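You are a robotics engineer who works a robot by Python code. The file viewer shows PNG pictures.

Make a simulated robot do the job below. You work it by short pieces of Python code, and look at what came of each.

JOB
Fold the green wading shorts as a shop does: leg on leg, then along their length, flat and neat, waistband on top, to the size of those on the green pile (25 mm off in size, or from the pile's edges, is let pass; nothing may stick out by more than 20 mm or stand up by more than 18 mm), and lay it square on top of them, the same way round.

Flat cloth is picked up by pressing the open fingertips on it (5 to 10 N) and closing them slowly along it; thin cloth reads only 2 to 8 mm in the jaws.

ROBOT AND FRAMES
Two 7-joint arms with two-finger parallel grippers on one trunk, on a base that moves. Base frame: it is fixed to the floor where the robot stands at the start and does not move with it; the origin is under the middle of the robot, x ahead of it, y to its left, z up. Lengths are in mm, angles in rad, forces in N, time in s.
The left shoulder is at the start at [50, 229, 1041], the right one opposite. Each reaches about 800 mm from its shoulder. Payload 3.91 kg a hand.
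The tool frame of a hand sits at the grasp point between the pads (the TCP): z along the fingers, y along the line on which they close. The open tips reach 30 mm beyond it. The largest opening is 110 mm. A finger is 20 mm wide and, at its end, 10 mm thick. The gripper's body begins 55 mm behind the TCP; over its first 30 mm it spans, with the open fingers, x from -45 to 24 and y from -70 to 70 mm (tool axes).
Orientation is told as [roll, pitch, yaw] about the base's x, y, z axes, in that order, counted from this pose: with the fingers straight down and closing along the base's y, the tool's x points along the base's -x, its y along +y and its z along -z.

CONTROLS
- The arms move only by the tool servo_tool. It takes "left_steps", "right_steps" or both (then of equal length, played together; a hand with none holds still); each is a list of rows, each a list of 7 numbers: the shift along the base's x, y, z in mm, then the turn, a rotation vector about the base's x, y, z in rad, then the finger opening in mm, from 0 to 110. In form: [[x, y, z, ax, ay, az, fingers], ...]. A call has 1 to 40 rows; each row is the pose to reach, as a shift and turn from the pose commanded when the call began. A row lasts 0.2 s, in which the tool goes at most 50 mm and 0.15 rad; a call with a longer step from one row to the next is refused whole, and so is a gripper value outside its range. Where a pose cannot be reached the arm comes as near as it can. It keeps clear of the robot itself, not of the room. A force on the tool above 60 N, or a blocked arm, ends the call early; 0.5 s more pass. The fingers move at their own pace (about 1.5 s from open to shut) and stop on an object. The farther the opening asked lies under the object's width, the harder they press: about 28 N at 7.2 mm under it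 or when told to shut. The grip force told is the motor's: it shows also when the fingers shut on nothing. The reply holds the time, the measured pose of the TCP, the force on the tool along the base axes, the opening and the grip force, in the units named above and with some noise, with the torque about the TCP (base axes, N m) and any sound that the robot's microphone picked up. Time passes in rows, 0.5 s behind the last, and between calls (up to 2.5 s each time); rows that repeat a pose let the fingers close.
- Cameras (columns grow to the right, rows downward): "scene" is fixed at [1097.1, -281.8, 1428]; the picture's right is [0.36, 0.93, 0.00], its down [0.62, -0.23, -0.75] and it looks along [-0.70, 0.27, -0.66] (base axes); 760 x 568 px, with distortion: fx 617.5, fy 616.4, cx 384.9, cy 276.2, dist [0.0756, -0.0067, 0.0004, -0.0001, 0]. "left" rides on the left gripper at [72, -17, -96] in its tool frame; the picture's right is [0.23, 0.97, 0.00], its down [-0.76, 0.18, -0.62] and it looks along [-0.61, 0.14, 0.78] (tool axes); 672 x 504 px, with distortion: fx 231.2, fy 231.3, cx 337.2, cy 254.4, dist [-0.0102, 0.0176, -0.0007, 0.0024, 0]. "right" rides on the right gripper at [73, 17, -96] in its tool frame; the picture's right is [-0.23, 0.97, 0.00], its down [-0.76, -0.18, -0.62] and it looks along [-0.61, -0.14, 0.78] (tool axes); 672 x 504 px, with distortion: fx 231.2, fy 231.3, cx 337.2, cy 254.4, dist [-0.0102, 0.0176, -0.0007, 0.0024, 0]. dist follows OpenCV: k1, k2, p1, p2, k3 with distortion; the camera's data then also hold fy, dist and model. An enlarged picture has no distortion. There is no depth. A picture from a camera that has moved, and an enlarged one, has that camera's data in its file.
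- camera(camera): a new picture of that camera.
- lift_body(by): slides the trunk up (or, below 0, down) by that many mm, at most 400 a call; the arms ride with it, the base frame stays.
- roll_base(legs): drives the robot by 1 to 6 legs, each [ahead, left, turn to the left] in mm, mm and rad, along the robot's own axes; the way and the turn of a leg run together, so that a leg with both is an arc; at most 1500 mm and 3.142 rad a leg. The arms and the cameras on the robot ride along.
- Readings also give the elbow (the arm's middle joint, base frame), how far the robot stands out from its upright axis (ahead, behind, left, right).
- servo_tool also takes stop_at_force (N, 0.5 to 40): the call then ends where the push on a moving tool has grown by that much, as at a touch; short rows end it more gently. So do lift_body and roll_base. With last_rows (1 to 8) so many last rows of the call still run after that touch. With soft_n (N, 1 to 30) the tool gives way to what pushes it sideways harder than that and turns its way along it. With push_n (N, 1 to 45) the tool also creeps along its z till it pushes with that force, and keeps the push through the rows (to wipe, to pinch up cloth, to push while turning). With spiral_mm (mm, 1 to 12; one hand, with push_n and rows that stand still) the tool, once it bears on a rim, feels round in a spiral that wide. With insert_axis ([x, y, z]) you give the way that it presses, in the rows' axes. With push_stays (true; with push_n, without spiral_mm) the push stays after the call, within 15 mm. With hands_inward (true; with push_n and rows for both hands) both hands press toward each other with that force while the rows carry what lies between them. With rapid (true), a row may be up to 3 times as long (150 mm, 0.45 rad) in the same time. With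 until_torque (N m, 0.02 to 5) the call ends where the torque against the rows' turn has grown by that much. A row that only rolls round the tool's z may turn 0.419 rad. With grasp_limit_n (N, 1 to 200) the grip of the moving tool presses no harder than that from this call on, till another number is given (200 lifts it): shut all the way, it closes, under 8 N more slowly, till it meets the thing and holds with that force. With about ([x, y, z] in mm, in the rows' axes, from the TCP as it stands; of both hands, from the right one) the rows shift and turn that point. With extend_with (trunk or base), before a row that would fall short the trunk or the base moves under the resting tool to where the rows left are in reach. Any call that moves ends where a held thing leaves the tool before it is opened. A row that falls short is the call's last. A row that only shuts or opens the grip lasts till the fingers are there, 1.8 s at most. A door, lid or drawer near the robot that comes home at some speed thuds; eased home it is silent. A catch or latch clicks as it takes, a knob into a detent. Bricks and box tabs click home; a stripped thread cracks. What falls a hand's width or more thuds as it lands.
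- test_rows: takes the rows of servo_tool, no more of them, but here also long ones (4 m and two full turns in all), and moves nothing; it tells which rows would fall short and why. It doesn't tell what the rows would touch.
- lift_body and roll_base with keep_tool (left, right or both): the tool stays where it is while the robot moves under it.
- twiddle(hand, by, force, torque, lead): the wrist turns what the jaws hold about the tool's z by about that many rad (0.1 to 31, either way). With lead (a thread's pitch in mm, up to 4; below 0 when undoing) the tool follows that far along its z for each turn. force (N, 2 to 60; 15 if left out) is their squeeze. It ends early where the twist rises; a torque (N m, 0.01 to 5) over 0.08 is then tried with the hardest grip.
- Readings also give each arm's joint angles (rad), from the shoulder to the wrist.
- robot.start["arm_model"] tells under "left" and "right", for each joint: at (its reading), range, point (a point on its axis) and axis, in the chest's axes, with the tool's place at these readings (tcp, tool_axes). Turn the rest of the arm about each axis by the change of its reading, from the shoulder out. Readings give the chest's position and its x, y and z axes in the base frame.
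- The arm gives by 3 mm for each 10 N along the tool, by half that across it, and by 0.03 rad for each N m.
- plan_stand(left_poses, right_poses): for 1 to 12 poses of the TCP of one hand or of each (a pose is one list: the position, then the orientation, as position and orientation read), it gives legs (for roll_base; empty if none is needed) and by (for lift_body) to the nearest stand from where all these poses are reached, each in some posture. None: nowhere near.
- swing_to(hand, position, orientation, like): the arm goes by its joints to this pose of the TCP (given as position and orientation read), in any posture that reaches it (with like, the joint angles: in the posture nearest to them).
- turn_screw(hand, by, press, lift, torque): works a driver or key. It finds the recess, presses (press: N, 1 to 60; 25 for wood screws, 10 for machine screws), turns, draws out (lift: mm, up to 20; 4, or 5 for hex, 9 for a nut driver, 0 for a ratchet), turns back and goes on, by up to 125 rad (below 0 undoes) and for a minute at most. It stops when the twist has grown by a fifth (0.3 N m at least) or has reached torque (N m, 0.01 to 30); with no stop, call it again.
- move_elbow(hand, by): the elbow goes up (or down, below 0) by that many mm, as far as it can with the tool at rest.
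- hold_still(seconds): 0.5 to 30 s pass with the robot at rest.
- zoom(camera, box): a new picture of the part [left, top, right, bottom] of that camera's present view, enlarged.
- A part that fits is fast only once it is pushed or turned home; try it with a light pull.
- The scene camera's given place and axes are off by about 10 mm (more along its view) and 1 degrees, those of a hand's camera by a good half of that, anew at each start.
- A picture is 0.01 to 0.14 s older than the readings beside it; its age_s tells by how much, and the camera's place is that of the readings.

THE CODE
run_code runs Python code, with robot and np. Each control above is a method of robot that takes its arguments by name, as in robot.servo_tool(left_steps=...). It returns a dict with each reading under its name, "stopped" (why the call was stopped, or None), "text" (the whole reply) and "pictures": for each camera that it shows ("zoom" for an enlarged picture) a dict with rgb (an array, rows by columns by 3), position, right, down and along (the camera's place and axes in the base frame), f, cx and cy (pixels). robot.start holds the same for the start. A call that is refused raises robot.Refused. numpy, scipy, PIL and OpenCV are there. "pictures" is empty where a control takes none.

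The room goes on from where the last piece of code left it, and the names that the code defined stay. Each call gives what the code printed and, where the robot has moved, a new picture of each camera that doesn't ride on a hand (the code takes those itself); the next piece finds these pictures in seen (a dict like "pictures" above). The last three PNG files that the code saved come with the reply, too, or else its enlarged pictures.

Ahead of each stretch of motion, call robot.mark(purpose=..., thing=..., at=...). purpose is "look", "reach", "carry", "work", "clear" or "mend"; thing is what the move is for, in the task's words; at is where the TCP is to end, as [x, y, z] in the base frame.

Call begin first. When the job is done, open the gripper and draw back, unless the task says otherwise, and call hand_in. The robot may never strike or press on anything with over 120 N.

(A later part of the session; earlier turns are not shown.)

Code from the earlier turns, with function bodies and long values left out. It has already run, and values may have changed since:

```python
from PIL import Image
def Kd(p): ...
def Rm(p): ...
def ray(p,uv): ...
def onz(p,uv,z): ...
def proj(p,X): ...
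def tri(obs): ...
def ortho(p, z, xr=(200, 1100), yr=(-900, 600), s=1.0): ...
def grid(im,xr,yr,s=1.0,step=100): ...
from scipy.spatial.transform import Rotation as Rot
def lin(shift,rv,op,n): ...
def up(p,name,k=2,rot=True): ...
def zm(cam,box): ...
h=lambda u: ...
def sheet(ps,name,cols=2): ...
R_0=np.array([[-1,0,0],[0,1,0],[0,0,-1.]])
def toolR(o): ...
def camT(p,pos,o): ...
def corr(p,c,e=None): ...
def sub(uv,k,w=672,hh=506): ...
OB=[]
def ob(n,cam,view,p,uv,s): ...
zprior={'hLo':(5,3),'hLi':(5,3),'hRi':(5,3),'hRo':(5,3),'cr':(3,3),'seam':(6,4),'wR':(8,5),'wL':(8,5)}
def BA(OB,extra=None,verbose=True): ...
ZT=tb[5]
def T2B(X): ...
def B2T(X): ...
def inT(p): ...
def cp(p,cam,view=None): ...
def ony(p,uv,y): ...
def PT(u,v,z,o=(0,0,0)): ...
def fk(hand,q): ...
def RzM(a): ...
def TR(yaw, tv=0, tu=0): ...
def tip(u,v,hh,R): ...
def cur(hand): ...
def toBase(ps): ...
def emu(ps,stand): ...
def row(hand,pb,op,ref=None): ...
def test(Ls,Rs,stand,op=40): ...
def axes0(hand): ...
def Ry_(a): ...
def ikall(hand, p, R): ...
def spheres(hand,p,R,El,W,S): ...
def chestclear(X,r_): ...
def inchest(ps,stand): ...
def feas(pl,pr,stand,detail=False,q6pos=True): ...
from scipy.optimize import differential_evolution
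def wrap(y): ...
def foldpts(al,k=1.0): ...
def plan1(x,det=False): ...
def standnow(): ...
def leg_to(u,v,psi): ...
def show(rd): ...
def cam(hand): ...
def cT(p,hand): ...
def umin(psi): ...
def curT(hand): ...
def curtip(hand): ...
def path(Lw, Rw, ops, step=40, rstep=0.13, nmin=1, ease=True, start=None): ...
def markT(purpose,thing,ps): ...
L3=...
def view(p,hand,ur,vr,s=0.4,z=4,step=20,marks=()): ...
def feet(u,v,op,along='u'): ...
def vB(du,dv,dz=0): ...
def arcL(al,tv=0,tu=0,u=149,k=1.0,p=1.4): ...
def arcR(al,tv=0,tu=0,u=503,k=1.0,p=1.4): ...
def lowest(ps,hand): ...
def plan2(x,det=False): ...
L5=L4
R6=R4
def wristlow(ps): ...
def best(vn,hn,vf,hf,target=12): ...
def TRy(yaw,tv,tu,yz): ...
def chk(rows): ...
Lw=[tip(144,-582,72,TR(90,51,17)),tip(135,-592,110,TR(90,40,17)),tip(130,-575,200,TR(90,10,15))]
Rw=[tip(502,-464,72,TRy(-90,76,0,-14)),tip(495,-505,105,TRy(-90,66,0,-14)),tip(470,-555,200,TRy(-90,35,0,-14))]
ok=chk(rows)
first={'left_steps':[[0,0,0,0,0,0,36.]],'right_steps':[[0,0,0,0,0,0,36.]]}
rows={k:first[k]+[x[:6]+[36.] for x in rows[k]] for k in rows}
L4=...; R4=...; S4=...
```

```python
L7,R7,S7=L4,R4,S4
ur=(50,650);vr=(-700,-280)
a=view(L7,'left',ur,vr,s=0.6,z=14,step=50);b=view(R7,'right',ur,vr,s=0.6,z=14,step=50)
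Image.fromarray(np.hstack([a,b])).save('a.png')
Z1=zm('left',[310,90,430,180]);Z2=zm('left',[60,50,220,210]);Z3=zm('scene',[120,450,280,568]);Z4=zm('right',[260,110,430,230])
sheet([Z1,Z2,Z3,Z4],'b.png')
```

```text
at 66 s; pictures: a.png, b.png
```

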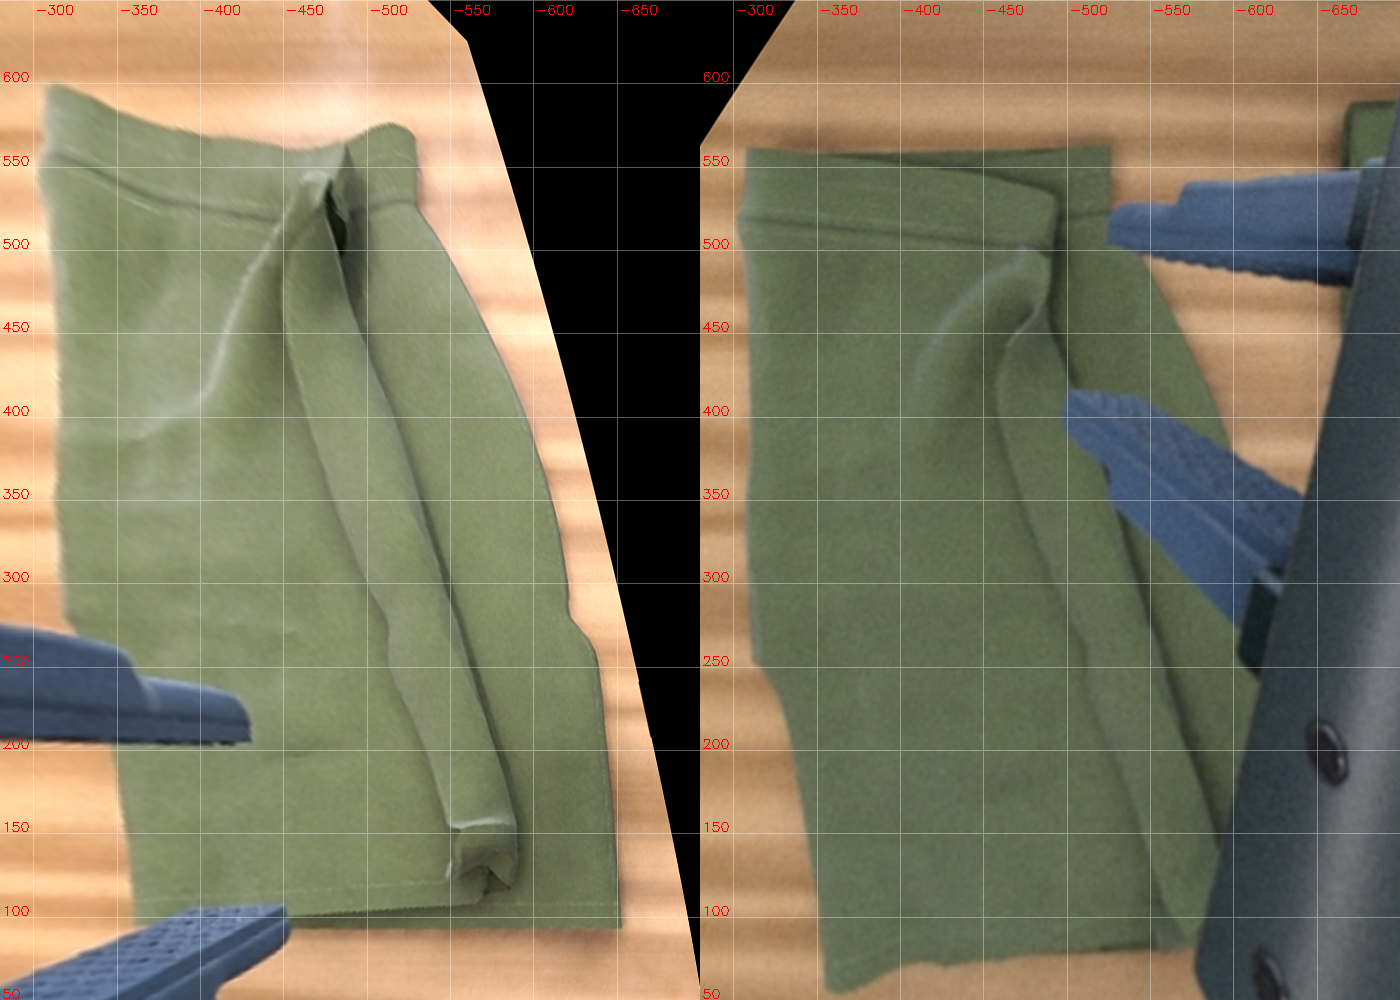

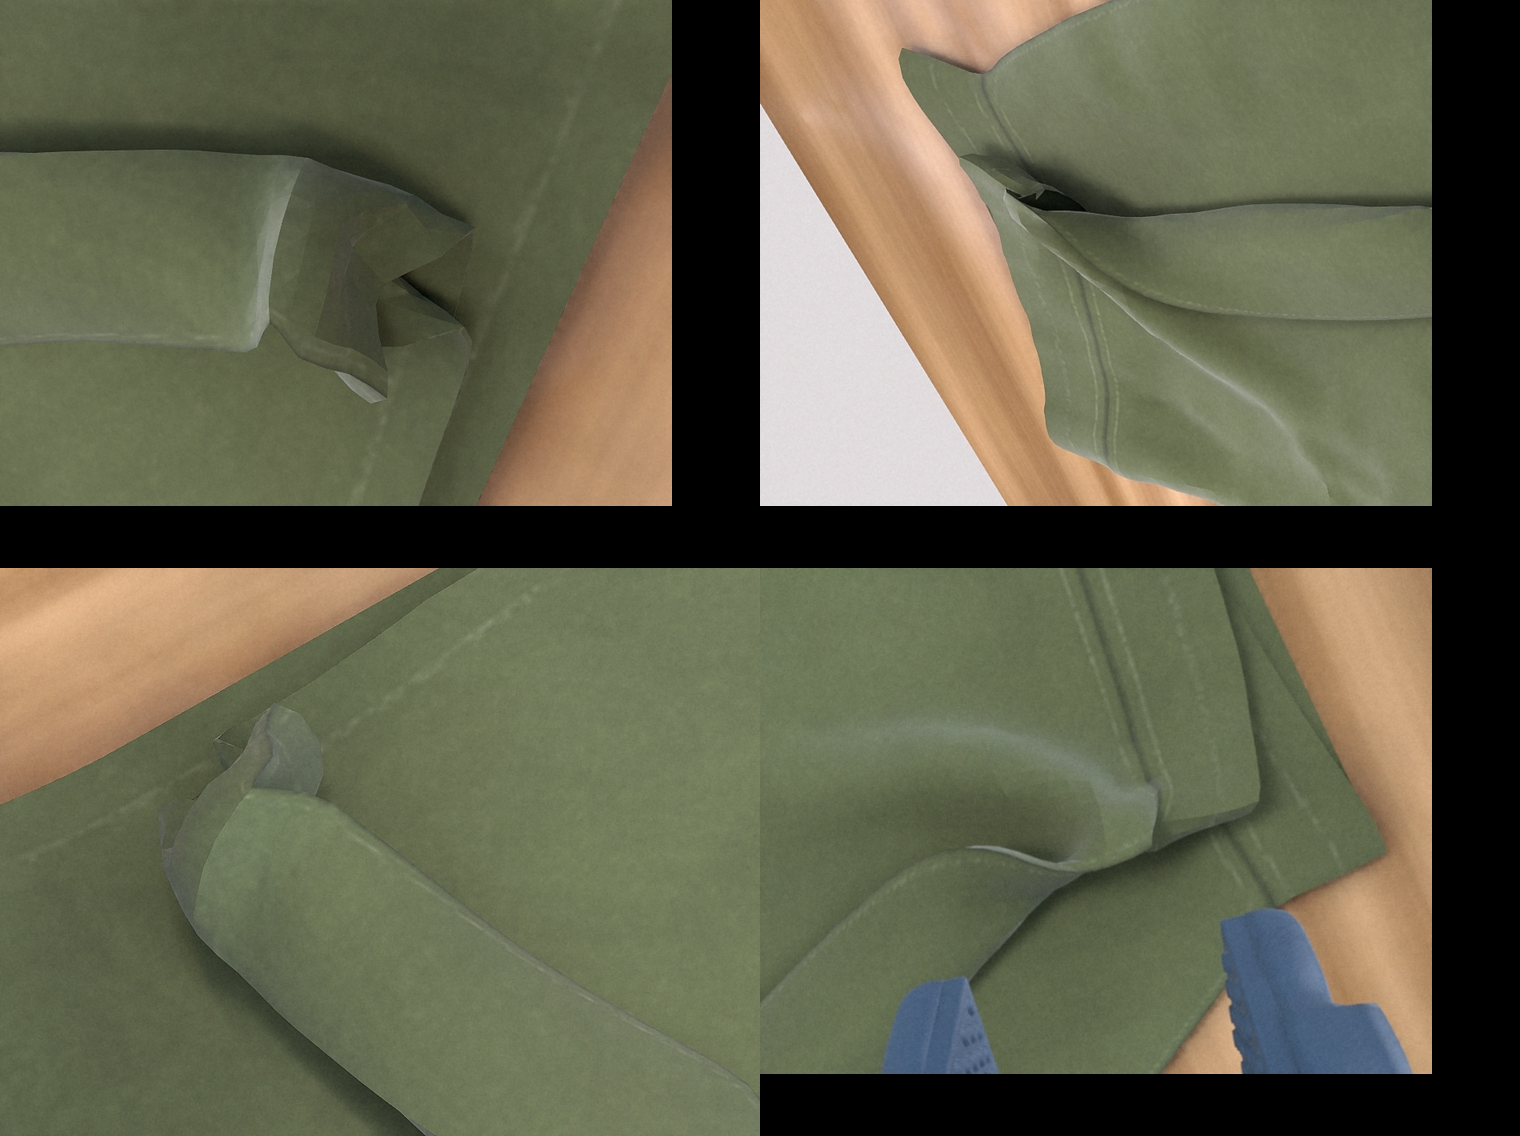

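```python
Y1=zm('left',[220,10,332,94]);Y2=zm('left',[220,105,332,189]);Y3=zm('left',[110,170,290,290]);Y4=zm('left',[390,25,502,109])
sheet([Y1,Y2,Y3,Y4],'a.png')
Y5=zm('right',[60,180,172,264]);Y6=zm('right',[130,105,242,189]);Y7=zm('right',[290,5,402,89]);Y8=zm('right',[170,215,282,299])
sheet([Y5,Y6,Y7,Y8],'b.png')
Y9=zm('scene',[280,360,480,510]);Y10=zm('scene',[220,490,324,568])
sheet([Y9,Y10],'c.png')
```

```text
at 66 s; pictures: a.png, b.png, c.png
```

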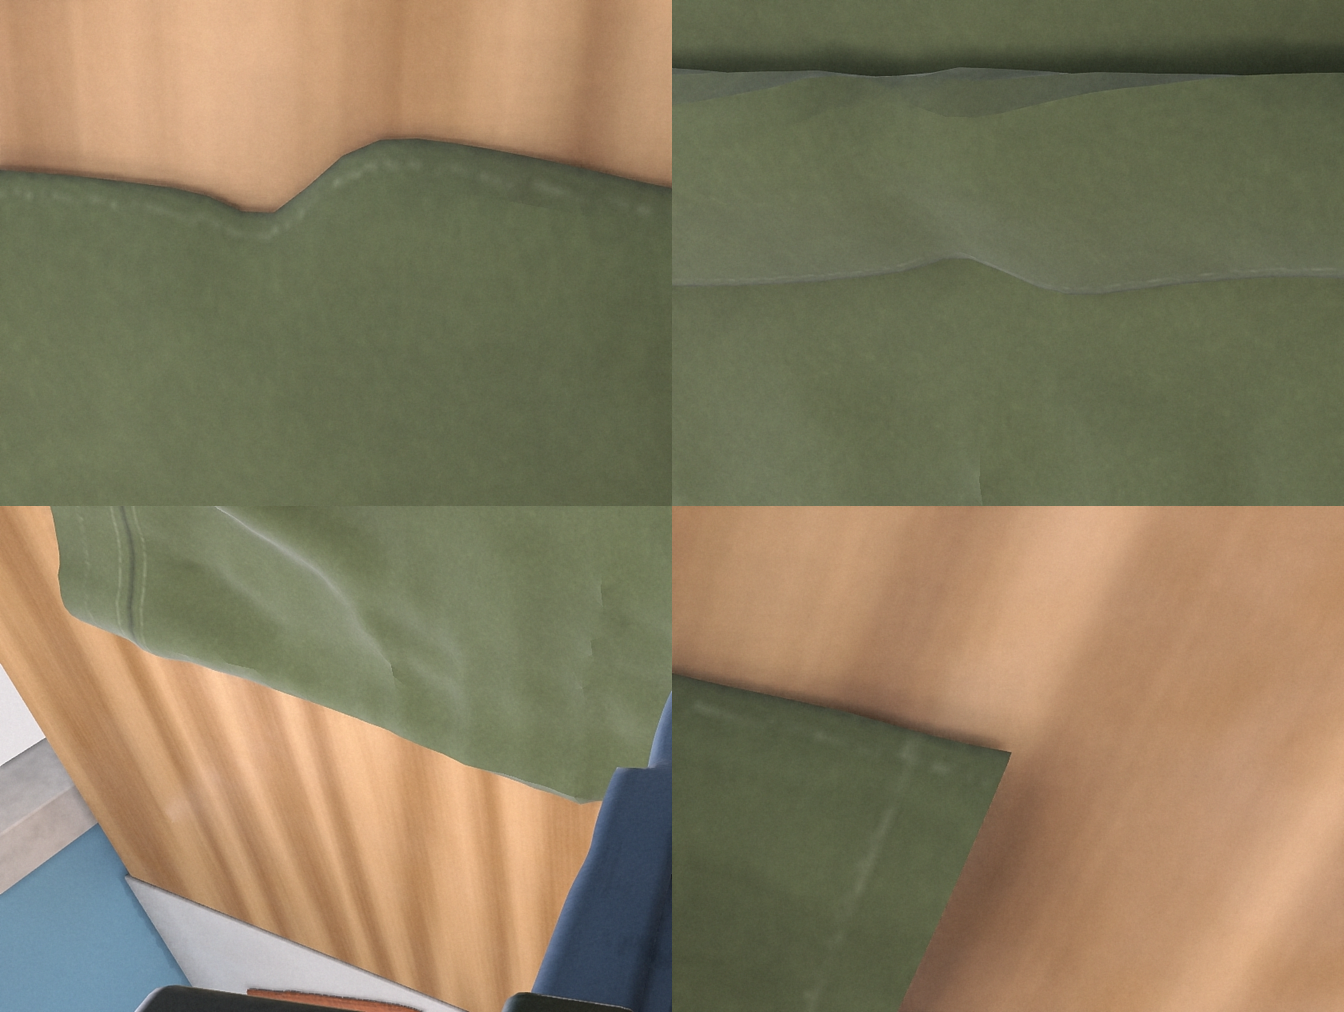

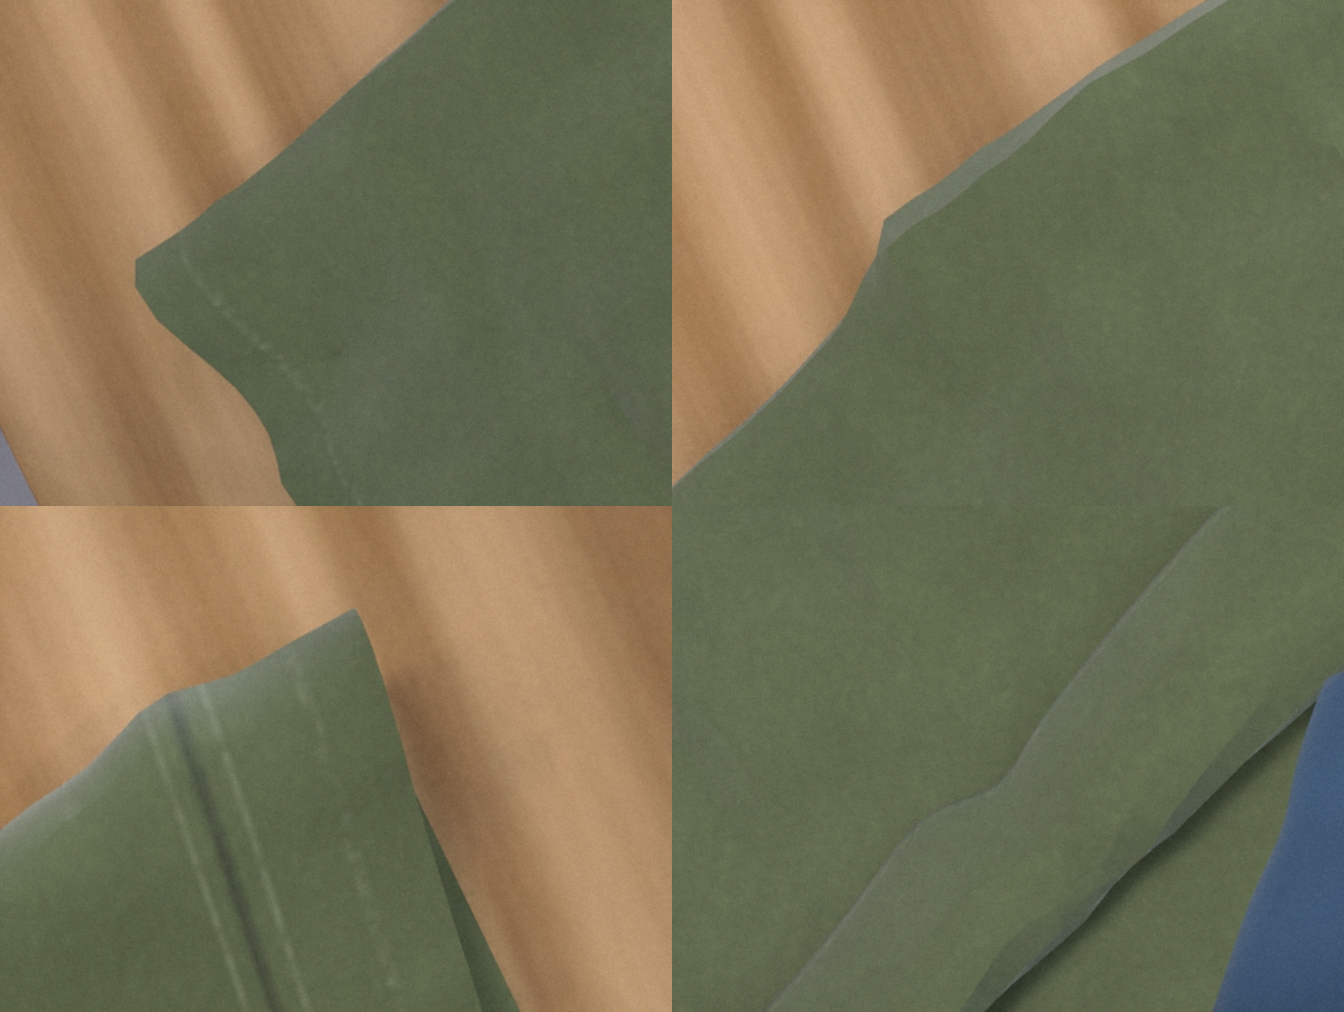

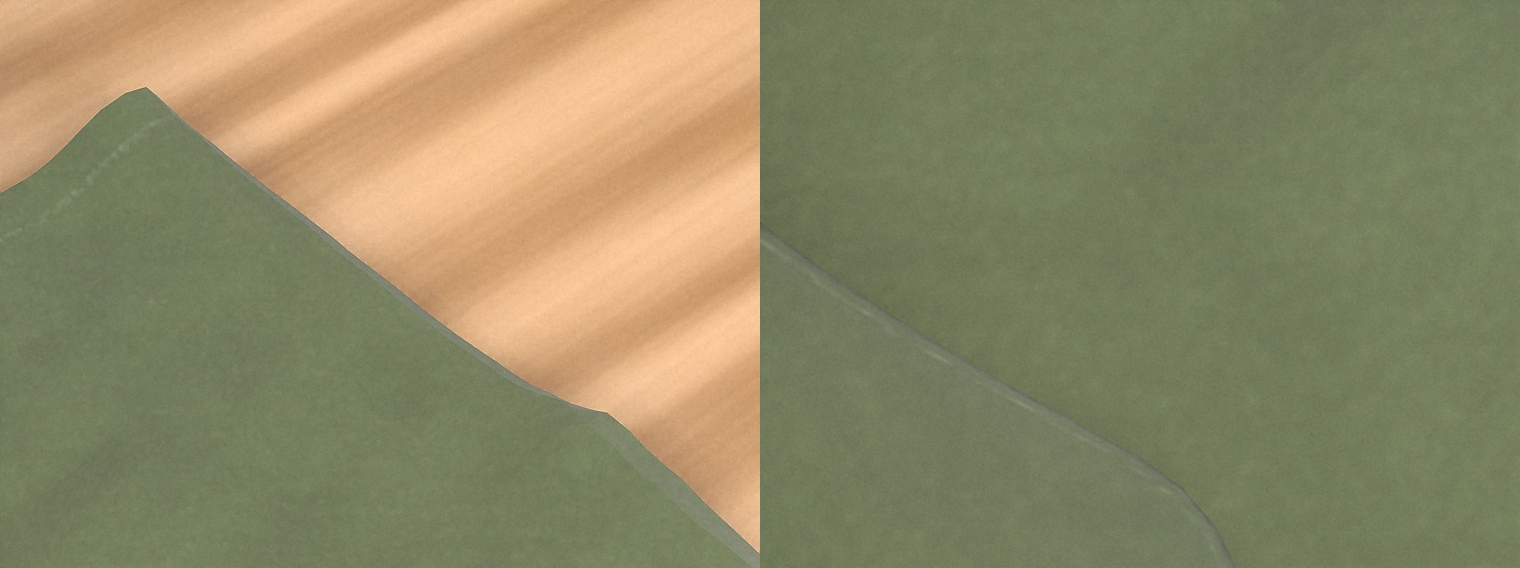

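```python
OB=[o for o in OB if o[0] not in('wR','wL')]
zprior={k:v for k,v in zprior.items() if k not in('wR','wL')}
ob('hRo','L','L7',Y4,sub((1011,752),3),3)
ob('FL','L','L7',Y3,sub((126,877),2),3)
ob('t_in','S','S',Y9,(147,87),3);ob('t_in','R','R7',Y5,(136,260),4)
ob('t_cr','S','S',Y9,(607,412),3);ob('t_cr','R','R7',Y6,sub((884,219),1),4);ob('t_cr','L','L7',Y3,sub((582,803),2),4)
ob('f_notch','L','L7',Y2,sub((966,258),1),6);ob('f_notch','R','R7',Y8,sub((1000,790),3),6)
ob('f_bump','L','L7',Y2,sub((1060,292),1),8);ob('f_bump','R','R7',Y8,sub((925,820),3),8);ob('f_bump','S','S',Y10,sub((1180,484),1,760,568),8)
ob('wR2','L','L7',Z2,sub((902,48),1,760,568),3);ob('wR2','R','R7',Z4,sub((1387,853),3,760,568),3)
ob('wRs','L','L7',Z2,sub((986,74),1,760,568),3);ob('wRs','R','R7',Z4,sub((1281,904),3,760,568),3)
ob('t_ws','L','L7',Y3,sub((135,644),2),5);ob('t_ws','R','R7',Y7,sub((173,695),2),5)
ob('t_wo','L','L7',Z2,sub((962,157),1,760,568),5);ob('t_wo','R','R7',Z4,sub((1255,815),3,760,568),5)
ob('NL','L','L3',L3,h((880,486)),.7);ob('hLo','L','L3',L3,h((726,437)),1.5)
ob('hRo','L','L5',L5,h((924,135)),.7);ob('hRi','L','L5',L5,h((807,513)),1.);ob('wR2','L','L5',L5,h((388,240)),1.5);ob('wRs','L','L5',L5,h((421,244)),1.2)
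ob('NL','R','R6',R6,h((52,94)),.8)
def extra(C,E,t,P): return [(t[5]-(ZT+5.5))/2.5]
ZT0=ZT
C2,E2,tb2,P2=BA(OB,extra)
for n in P2: print(n,(B2T(P2[n])-[0,0,ZT]).round(0))
```

```text
cost 30.16212311501005
{'S': array([ 4.3205,  1.6693,  7.5085, -0.013 ,  0.0031,  0.0139]), 'L': array([ 1.3451, -3.2392, -4.1144, -0.0043, -0.0085, -0.0037]), 'R': array([-5.0556,  1.2717, 11.0045,  0.0072,  0.0058, -0.0023])}
{'L0': array([-2.5556, -1.2847,  3.05  ,  0.0011,  0.001 , -0.0004]), 'L1': array([-0.977 , -0.9734, -0.2965,  0.0003, -0.0003, -0.0037]), 'L3': array([-1.5954, -1.2934,  0.8454, -0.0004,  0.0015,  0.    ]), 'L5': array([-1.4754,  0.5312, -0.5547, -0.0001,  0.0043, -0.    ]), 'L7': array([ 0.5615, -0.7298,  2.7176, -0.0001, -0.0014, -0.0004]), 'R0': array([ 1.1932,  0.2673,  1.2168, -0.0017, -0.0015, -0.0007]), 'R1': array([ 2.107 ,  0.1052, -0.8734, -0.0075,  0.0047, -0.0016]), 'R6': array([ 0.8301,  0.227 , -2.8379, -0.0024, -0.0053, -0.0012]), 'R7': array([ 1.7643,  3.0782, -3.4041, -0.    , -0.0032, -0.0024])}
[ 404.0768  149.412     0.295  1017.4339  698.6189  799.5351   19.1843   29.7072]
cr [766.1 -88.8 802.2]
f_bump [ 789.7 -270.7  812.8]
f_notch [ 812.5 -265.1  814.4]
hLi [ 577.4 -112.2  802.6]
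hLo [493.3 158.8 809.7]
hRi [ 597.2 -175.2  803.5]
hRo [ 680.1 -448.7  805.7]
p_h1 [ 961.9 -601.8  816.5]
p_h2 [ 940.6 -596.2  812.2]
p_lh [ 939.8 -581.8  799.1]
p_lw [1072.  -623.4  805. ]
p_wi [1250.5 -567.9  822.7]
p_wo [1075.5 -632.1  819.4]
red [1177.8 -719.1  803. ]
s1a [564.3 364.7 802.6]
s1b [576.4 407.4 803.7]
s2a [492.  540.  803.4]
s2b [504.5 582.8 803.2]
seam [986.8 -22.1 808.9]
t_cr [759.9 -84.  820.4]
t_in [ 604.3 -177.4  826.3]
t_wo [1054.9 -177.5  829.6]
t_ws [997.5 -16.5 835.2]
wR2 [1097.6 -192.6  810.1]
wRs [1062.9 -202.7  805. ]
NL [404.1 149.4 799.5]
NR [ 699.9 -824.1  799.5]
FL [1072.5  352.5  799.5]
FR [1368.3 -620.9  799.5]
[]
[ 0.2  0.5  0.2  0.3 -0.4 -0.7 -0.1 -0.3 -0.6 -0.3 -0.1 -0.5  0.2  0.1  0.2  0.7]
sd [1.6296 1.6772 0.0028 3.8231 3.1026 1.7123 0.3238 0.9232]
cr [ 278. -333.    8.]
f_bump [ 249. -514.   19.]
f_notch [ 272. -516.   21.]
hLi [  91. -302.    9.]
hLo [ 88. -18.  16.]
hRi [  92. -368.   10.]
hRo [  93. -654.   12.]
p_h1 [ 319. -881.   23.]
p_h2 [ 300. -869.   18.]
p_lh [ 303. -855.    5.]
p_lw [ 418. -933.   11.]
p_wi [ 605. -931.   29.]
p_wo [ 419. -943.   26.]
red [  492. -1055.     9.]
s1a [215. 159.   9.]
s1b [239. 196.  10.]
s2a [196. 348.  10.]
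s2b [220. 385.   9.]
seam [ 509. -333.   15.]
t_cr [ 274. -327.   27.]
t_in [  98. -372.   33.]
t_wo [ 530. -501.   36.]
t_ws [ 521. -330.   41.]
wR2 [ 566. -528.   16.]
wRs [ 530. -528.   11.]
NL [-0. -1.  6.]
NR [    4. -1019.     6.]
FL [698.   2.   6.]
FR [  703. -1016.     6.]
at 66 s; pictures: none, as the robot has not moved
```

```python
C,E,P=C2,E2,P2
def PR(yaw,g,tv,yz=0): return RzM(np.radians(yz))@Rot.from_euler('x',tv,degrees=True).as_matrix()@Rot.from_euler('y',-g,degrees=True).as_matrix()@RzM(np.radians(yaw))@R_0
def legclear(st):
    q=RzM(-np.radians(st[2]))@np.array([35-st[0],-995-st[1],0])
    return np.hypot(max(q[0]-215,0),max(abs(q[1])-185,0))-15
def plan4(x,yl=180,yr=180,det=False,uL=568,uR=320):
    psi,vc,dz,gL,gR,tl0,tr0,tl1,tr1=x;st=(umin(psi),vc,psi,dz);out=[]
    for f in(0,.33,.66,1):
        v=-945+260*f;hh=315-268*f
        Lp=tip(uL,v,hh,PR(yl,gL,tl0+(tl1-tl0)*f));Rp=tip(uR,v,hh,PR(yr,gR,tr0+(tr1-tr0)*f))
        out.append(feas(Lp,Rp,st))
        if det: print(feas(Lp,Rp,st,True))
    if det: print('leg',legclear(st),lowest(Lp,'left'),lowest(Rp,'right'))
    return min(min(out),legclear(st)-25,lowest(Lp,'left')+5,lowest(Rp,'right')+5)
for gmax in(25,35,45):
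    so=differential_evolution(lambda y:-plan4(y)+0.05*(y[7]+y[8]),[(-50,30),(-1000,-550),(0,240),(0,gmax),(0,gmax),(-35,35),(-35,35),(-45,20),(-45,20)],maxiter=50,popsize=8,seed=1,polish=False)
    print(gmax,so.x.round(0),so.fun);plan4(so.x,det=True)
```

```text
25 [ -21. -759.  180.   24.   25.  -34.   21.  -33.   18.] -12.01706808629209
(11, {'L': 11, 'R': 115, 'gap': 102, 'DL': 599, 'DR': 448, 'qL': array([ 1.87, -0.28,  2.49,  0.54,  1.2 ,  0.9 ,  0.22]), 'qR': array([ 1.73,  0.5 , -1.55,  1.63, -1.49,  1.1 ,  0.87])})
(46, {'L': 46, 'R': 93, 'gap': 136, 'DL': 564, 'DR': 446, 'qL': array([ 1.27,  0.42, -1.01,  0.92, -1.94,  1.04,  0.86]), 'qR': array([ 1.59,  0.3 , -1.63,  1.64, -1.77,  1.  ,  1.12])})
(56, {'L': 56, 'R': 61, 'gap': 131, 'DL': 554, 'DR': 477, 'qL': array([ 1.1 ,  0.6 , -1.03,  1.  , -1.83,  0.89,  0.71]), 'qR': array([ 1.42,  0.05, -1.72,  1.48, -2.01,  0.94,  1.29])})
(15, {'L': 38, 'R': 15, 'gap': 59, 'DL': 572, 'DR': 539, 'qL': array([ 1.42, -0.03,  2.2 ,  0.85,  2.08,  0.99, -0.77]), 'qR': array([ 1.21, -0.26, -1.8 ,  1.12, -2.16,  0.86,  1.32])})
leg 54.344381278308845 54.43785650632503 74.84932799759486
35 [ -20. -748.  144.   35.   34.  -35.    2.  -41.   20.] -30.492405992620743
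(29, {'L': 29, 'R': 109, 'gap': 101, 'DL': 581, 'DR': 420, 'qL': array([ 1.47,  0.11, -0.91,  0.77, -2.29,  1.1 ,  1.07]), 'qR': array([ 1.77,  0.45, -1.48,  1.76, -1.84,  1.35,  1.01])})
(74, {'L': 74, 'R': 91, 'gap': 121, 'DL': 536, 'DR': 417, 'qL': array([ 1.82,  0.45, -2.13,  1.14, -1.51,  0.45,  1.37]), 'qR': array([ 1.64,  0.29, -1.6 ,  1.77, -2.03,  1.21,  1.28])})
(66, {'L': 90, 'R': 66, 'gap': 115, 'DL': 520, 'DR': 444, 'qL': array([ 1.02,  0.65, -0.96,  1.24, -2.11,  0.77,  1.02]), 'qR': array([ 1.48,  0.08, -1.71,  1.65, -2.24,  1.07,  1.49])})
(31, {'L': 72, 'R': 31, 'gap': 115, 'DL': 538, 'DR': 499, 'qL': array([ 0.84,  0.77, -0.97,  1.12, -1.76,  0.51,  0.64]), 'qR': array([ 1.27, -0.16, -1.82,  1.36, -2.43,  0.9 ,  1.64])})
leg 55.394252156587925 31.078457948260393 60.14707491848799
45 [ -20. -725.  150.   45.   41.  -35.   19.  -24.   19.] -37.70082915531499
(38, {'L': 38, 'R': 132, 'gap': 104, 'DL': 572, 'DR': 395, 'qL': array([ 1.79,  0.13, -1.9 ,  0.85, -1.83,  0.71,  1.58]), 'qR': array([ 1.66,  0.67, -1.43,  1.87, -1.86,  1.06,  1.07])})
(79, {'L': 79, 'R': 111, 'gap': 102, 'DL': 531, 'DR': 389, 'qL': array([ 1.62,  0.42, -1.78,  1.17, -2.19,  0.73,  1.7 ]), 'qR': array([ 1.52,  0.46, -1.55,  1.89, -2.2 ,  1.03,  1.37])})
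(79, {'L': 98, 'R': 79, 'gap': 101, 'DL': 512, 'DR': 420, 'qL': array([ 1.52,  0.6 , -1.89,  1.29, -2.37,  0.6 ,  1.8 ]), 'qR': array([ 1.46,  0.19, -1.78,  1.76, -2.46,  0.96,  1.68])})
(37, {'L': 64, 'R': 37, 'gap': 93, 'DL': 519, 'DR': 484, 'qL': array([ 1.08,  0.75, -1.45,  1.24, -2.54,  0.56,  1.51]), 'qR': array([ 1.24, -0.1 , -1.86,  1.45, -2.66,  0.92,  1.79])})
leg 64.00619250455202 39.60440071736991 50.881638456120186
at 66 s; pictures: none, as the robot has not moved
```

```python
s3=(-145,-485,0,0)
Ls0=tip(345,-445,16,TR(-78));Rs0=tip(180,-500,16,TR(-90))
Ls1=tip(375,-590,16,TR(-78));Rs1=tip(180,-655,16,TR(-90))
print(feas(Ls0,Rs0,s3,True));print(feas(Ls1,Rs1,s3,True))
print(feas(tip(290,-350,14,TR(-90,33)),tip(290,-610,14,TR(-90,33)),s3,True))
lg=leg_to(*s3[:3]);print(lg)
markT('mend','green wading shorts: flap on the upper leg',Ls0)
show(robot.roll_base(legs=[lg]))
```

```text
(15, {'L': 43, 'R': 87, 'gap': 15, 'DL': 479, 'DR': 349, 'qL': array([ 2.08,  0.1 , -2.35,  1.47, -0.88,  1.01,  2.74]), 'qR': array([ 1.83,  0.3 , -1.85,  2.06, -1.44,  1.28,  0.13])})
(27, {'L': 27, 'R': 107, 'gap': 46, 'DL': 577, 'DR': 281, 'qL': array([ 1.54, -0.22, -1.56,  0.81, -1.6 ,  1.56,  2.81]), 'qR': array([ 1.84,  0.88, -1.91,  2.32, -1.53,  1.36, -0.17])})
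(32, {'L': 32, 'R': 155, 'gap': 79, 'DL': 443, 'DR': 388, 'qL': array([ 2.1 ,  0.  , -2.41,  1.65, -1.14,  1.37,  2.82]), 'qR': array([ 1.46,  0.97, -1.59,  1.9 , -1.28,  1.04, -0.76])})
[166.71089924999455, 278.7151313328635, -0.6782596435913766]
t 69.0 stopped None stand [-149.5 -491.3    0.1] chest z 1041.0
left tip [ 254.3 -531.3  200.5] z [ 0.31 -0.03 -0.95] y [-0.75  0.6  -0.27] op 36.0 gf 0.0 F [-0.4, 0.1, 0.1] q [ 2.04  0.19 -1.52  1.76 -1.41  1.59 -0.64]
right tip [ 531.4 -727.7  200.9] z [ 0.45  0.35 -0.82] y [ 0.61 -0.79  0.  ] op 35.5 gf 0.1 F [0.1, -1.6, 1.5] q [ 1.81  0.65 -1.55  1.01 -1.32  1.22 -0.3 ]
  > stands out: [700.0, 300.0, 310.0, 460.0]
  > stops so far: 1
at 69 s; pictures: scene
```

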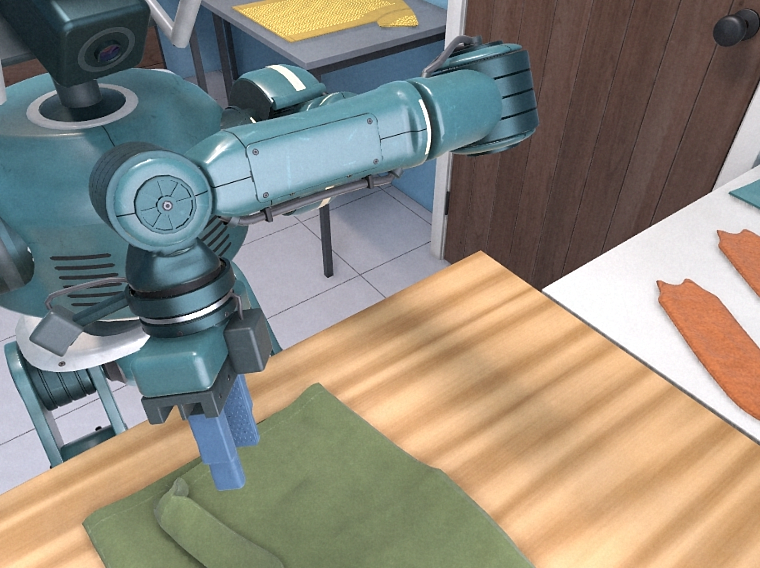

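```python
L8=cam('left');R8=cam('right');up(L8,'l.png');up(R8,'r.png')
```

```text
at 69 s; pictures: l.png, r.png
```

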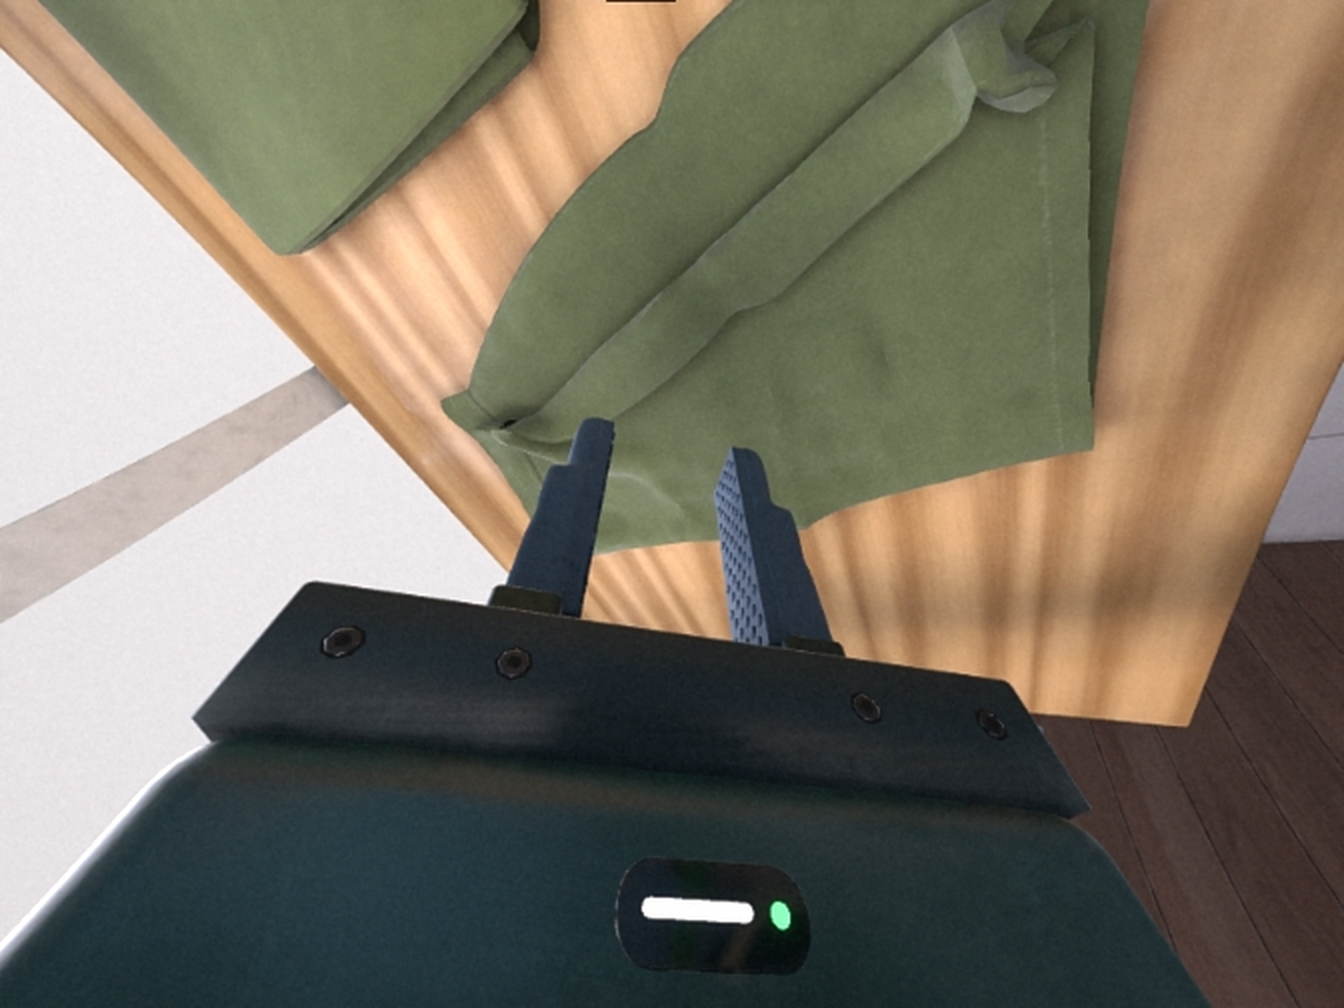

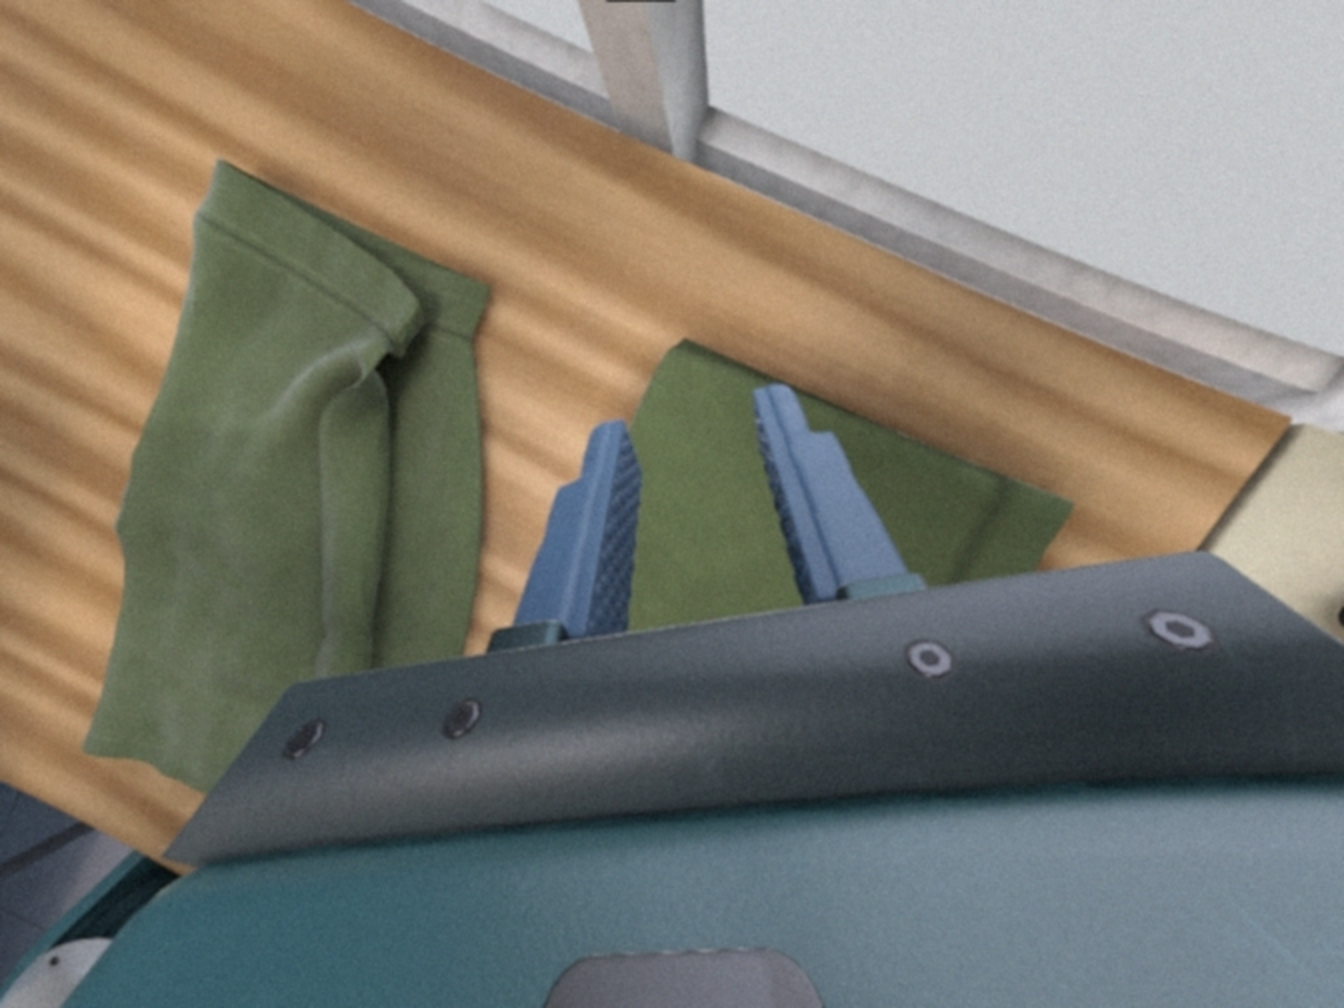

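```python
ZR8=zm('right',[300,150,560,320]);ZL8=zm('left',[0,0,290,150])
ur=(280,700);vr=(-1030,-620)
a=view(R8,'right',ur,vr,s=0.6,z=28,step=50);b=view(L8,'left',ur,vr,s=0.6,z=24,step=50)
Image.fromarray(np.hstack([a,b])).save('a.png')
ur=(50,600);vr=(-700,-300)
def fz(u,v,op,ang):
    out=[]
    for q in feet(0,0,op): out.append(np.array(q)@RzM(np.radians(ang))[:2,:2].T+[u,v])
    return out
mk=fz(358,-447,60,12)+fz(385,-590,60,12)+fz(168,-505,60,0)+fz(168,-655,60,0)
Image.fromarray(view(L8,'left',ur,vr,s=0.55,z=20,step=50,marks=mk)).save('b.png')
```

```text
at 69 s; pictures: a.png, b.png
```

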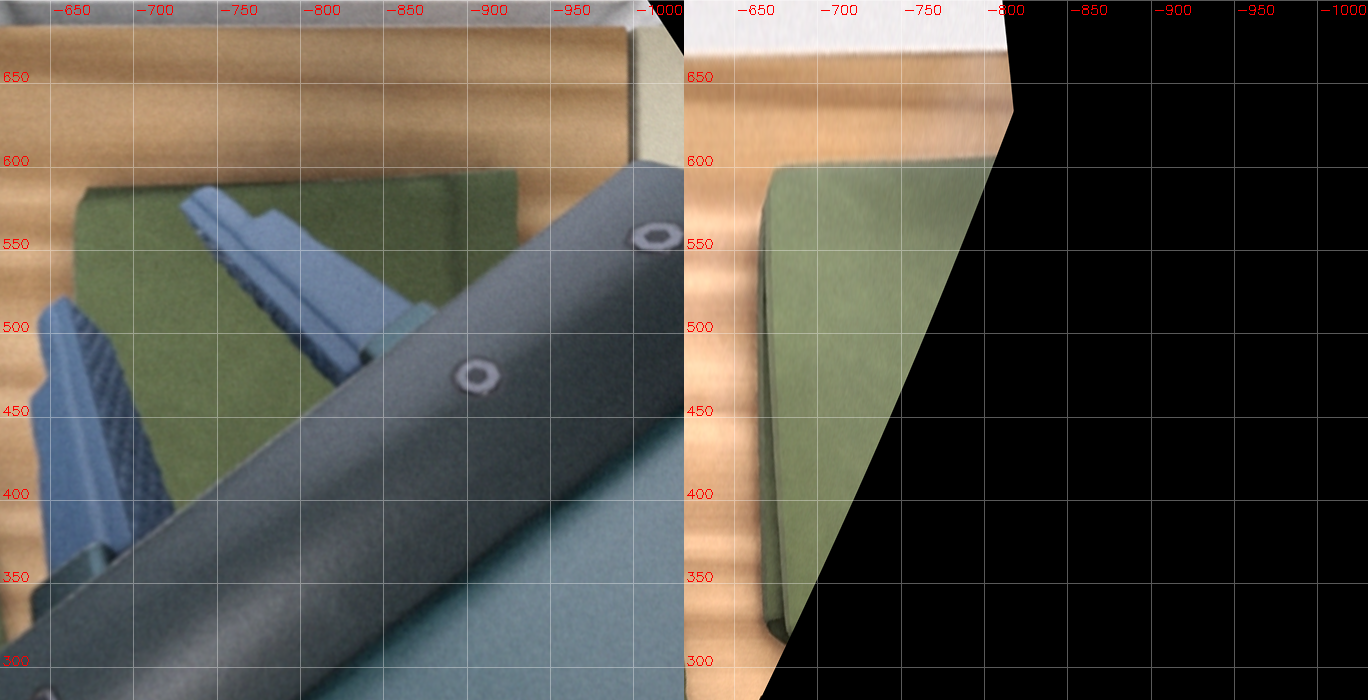

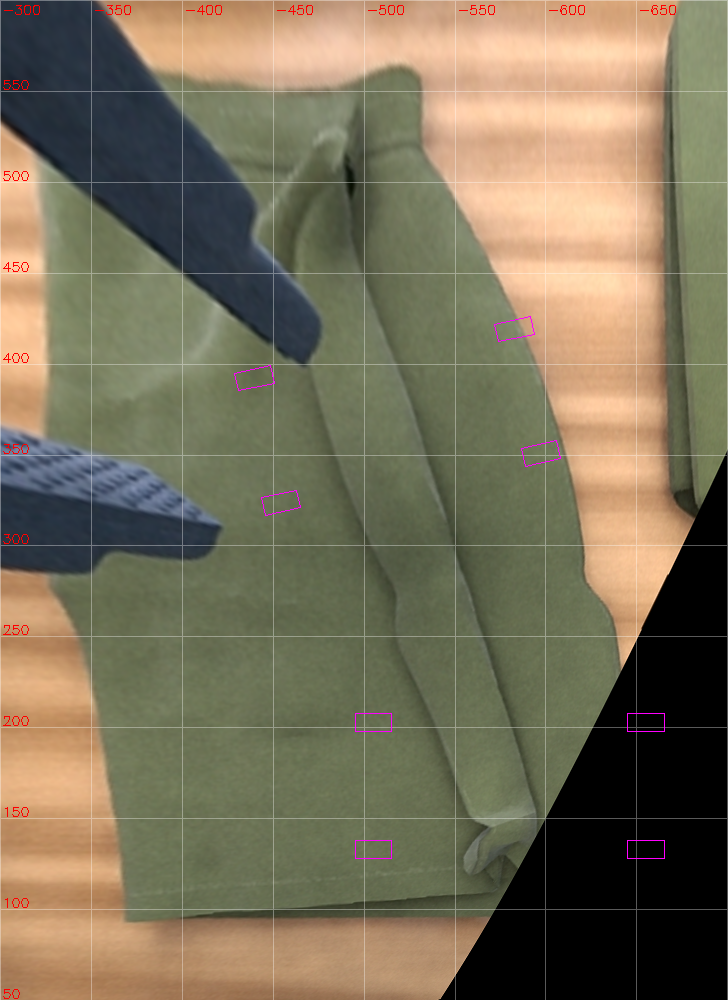

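```python
Lw=[tip(345,-465,130,TR(85,0,4)),tip(360,-452,60,TR(100)),tip(360,-452,21,TR(100))]
Rw=[tip(260,-670,150,TR(-110,10,0)),tip(168,-522,60,TR(-90)),tip(168,-515,21,TR(-90))]
rows=path(Lw,Rw,[36,58,58,58],step=40,rstep=0.13)
if chk(rows):
    markT('mend','green wading shorts: flap on the upper leg',Lw[-1])
    show(robot.servo_tool(**rows))
    show(robot.servo_tool(left_steps=[[0,0,0,0,0,0,58]]*6,right_steps=[[0,0,0,0,0,0,58]]*6,push_n=3))
    ZL=zm('left',[230,100,450,265]);ZR=zm('right',[250,150,470,315]);L4=cam('left');R4=cam('right');sheet([ZL,ZR,L4,R4],'a.png')
```

```text
14 dist [316. 276. 247. 229. 220. 219. 222. 222. 215. 209. 206. 206. 203. 202.] 340.0
feas [73, 77, 80, 82, 84, 64, 52, 53, 65, 58, 53, 60, 51, 50]
low 98 98
every row is in reach
t 72.3 stopped None stand [-149.5 -491.1    0.1] chest z 1040.8
left tip [ 360.2 -451.9   20.7] z [ 0.  0. -1.] y [-0.99 -0.17 -0.  ] op 56.4 gf 0.0 F [0.0, -0.2, 0.1] q [ 1.68  0.27 -1.75  1.38 -1.44  1.45 -0.31]
right tip [ 167.7 -514.3   20.2] z [ 0. -0. -1.] y [ 1. -0.  0.] op 56.6 gf 0.1 F [0.5, 0.1, 0.2] q [ 1.75  0.35 -1.76  2.11 -1.49  1.38  0.17]
  > left joints allow a turn about the tool's z of: [2.618, -3.316]
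  > right joints allow a turn about the tool's z of: [2.793, -3.142]
  > stands out: [560.0, 300.0, 360.0, 370.0]
  > stops so far: 1
t 73.8 stopped None stand [-149.5 -491.1    0.1] chest z 1040.8
left tip [ 360.4 -451.6   13.5] z [-0. -0. -1.] y [-0.99 -0.17  0.  ] op 56.4 gf 0.1 F [-0.1, -0.1, 0.0] q [ 1.66  0.27 -1.75  1.37 -1.45  1.44 -0.32]
right tip [ 168.1 -514.4   15. ] z [ 0. -0. -1.] y [ 1. -0.  0.] op 56.6 gf 0.0 F [0.9, 0.1, 1.2] q [ 1.74  0.35 -1.77  2.11 -1.51  1.37  0.17]
  > left joints allow a turn about the tool's z of: [2.618, -3.316]
  > right joints allow a turn about the tool's z of: [2.793, -3.142]
  > stands out: [570.0, 300.0, 360.0, 370.0]
  > stops so far: 1
at 74 s; pictures: scene, a.png
```

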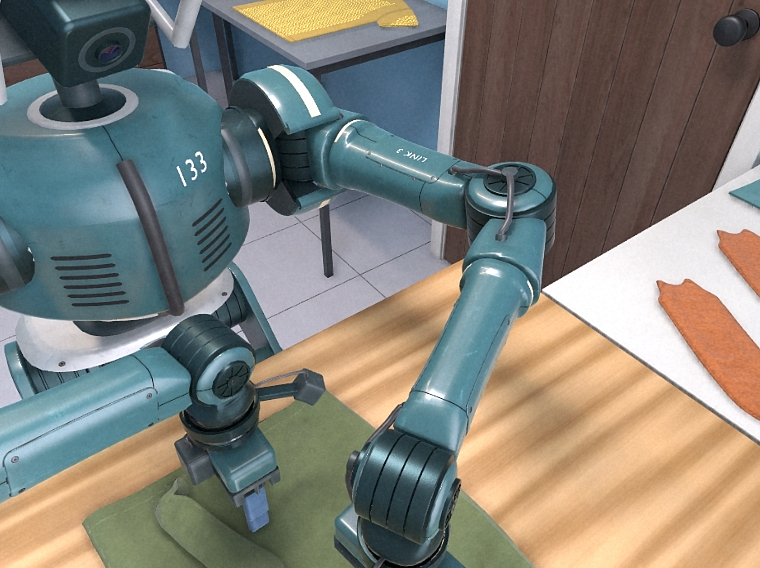

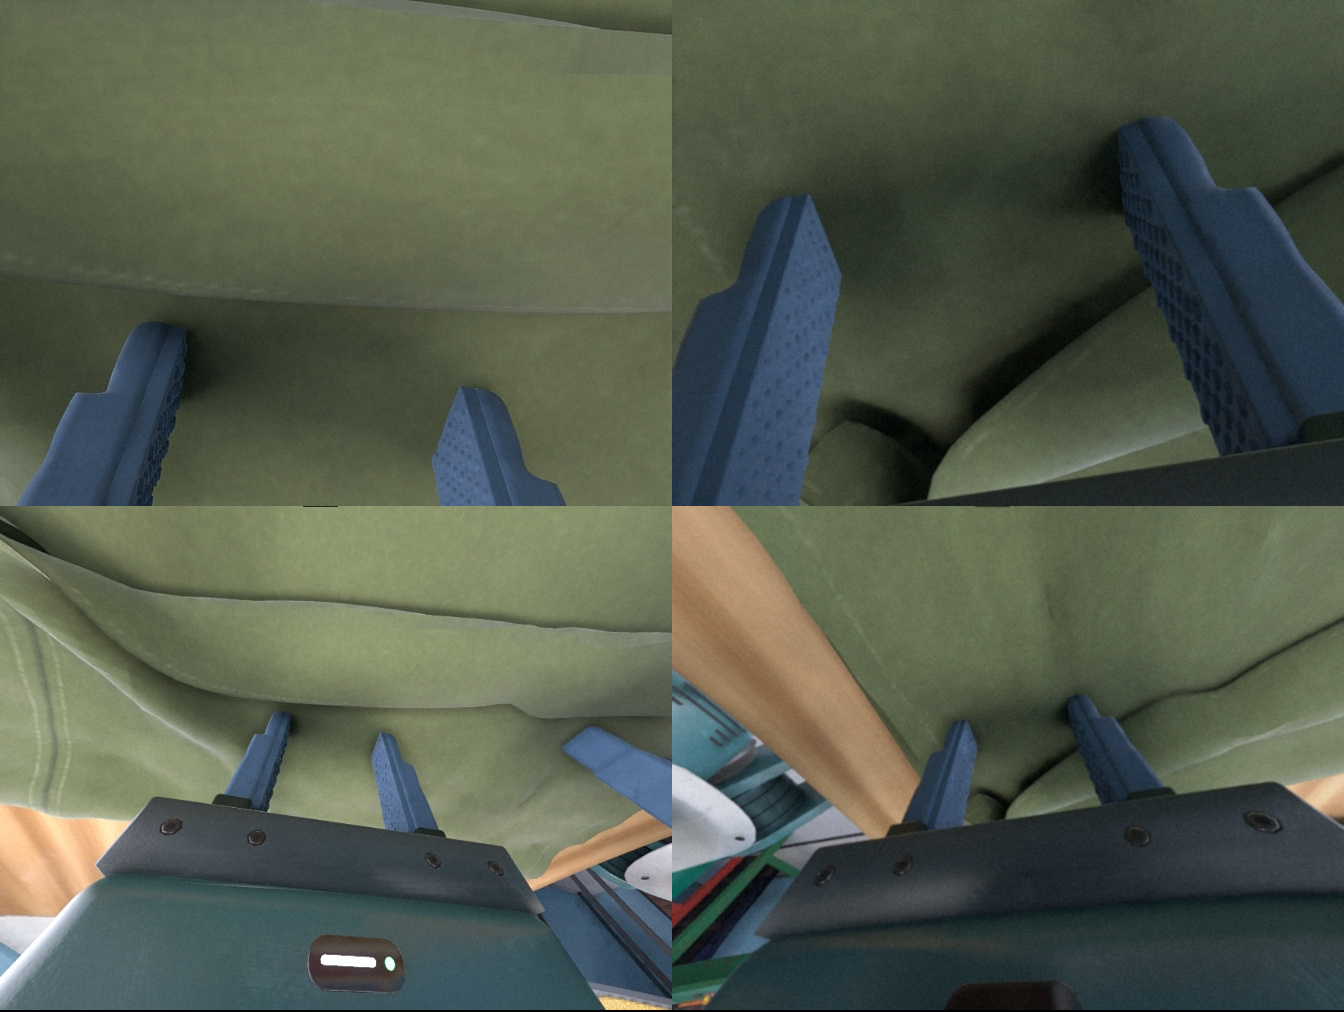

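```python
Lw=[tip(373,-525,13.5,TR(100))];Rw=[tip(168,-590,16.5,TR(-90))]
rows=path(Lw,Rw,58,step=12)
rows['right_steps']=[x[:2]+[1.8]+x[3:] for x in rows['right_steps']]
if chk(rows):
    markT('mend','green wading shorts: stroke the flap open',Lw[-1])
    show(robot.servo_tool(**rows))
    L4=cam('left');R4=cam('right');up(L4,'l.png');up(R4,'r.png')
```

```text
8 dist [203. 205. 207. 209. 210. 212. 214. 215.] 202.0
feas [51, 53, 54, 56, 58, 59, 61, 60]
low 90 92
every row is in reach
t 75.9 stopped None stand [-149.5 -491.1    0.1] chest z 1040.8
left tip [ 372.7 -524.9   13.2] z [ 0.    0.01 -1.  ] y [-0.99 -0.17 -0.  ] op 56.4 gf 0.1 F [-0.2, -0.1, 0.0] q [ 1.64  0.02 -1.73  1.1  -1.44  1.46 -0.33]
right tip [ 168.  -590.3   16.9] z [-0.01  0.   -1.  ] y [ 1.   -0.   -0.01] op 56.6 gf 0.0 F [0.0, 0.3, 0.4] q [ 1.76  0.62 -1.8   2.26 -1.52  1.39  0.04]
  > left joints allow a turn about the tool's z of: [2.618, -3.316]
  > right joints allow a turn about the tool's z of: [2.967, -2.967]
  > stands out: [580.0, 300.0, 300.0, 460.0]
  > stops so far: 1
at 76 s; pictures: scene, l.png, r.png
```

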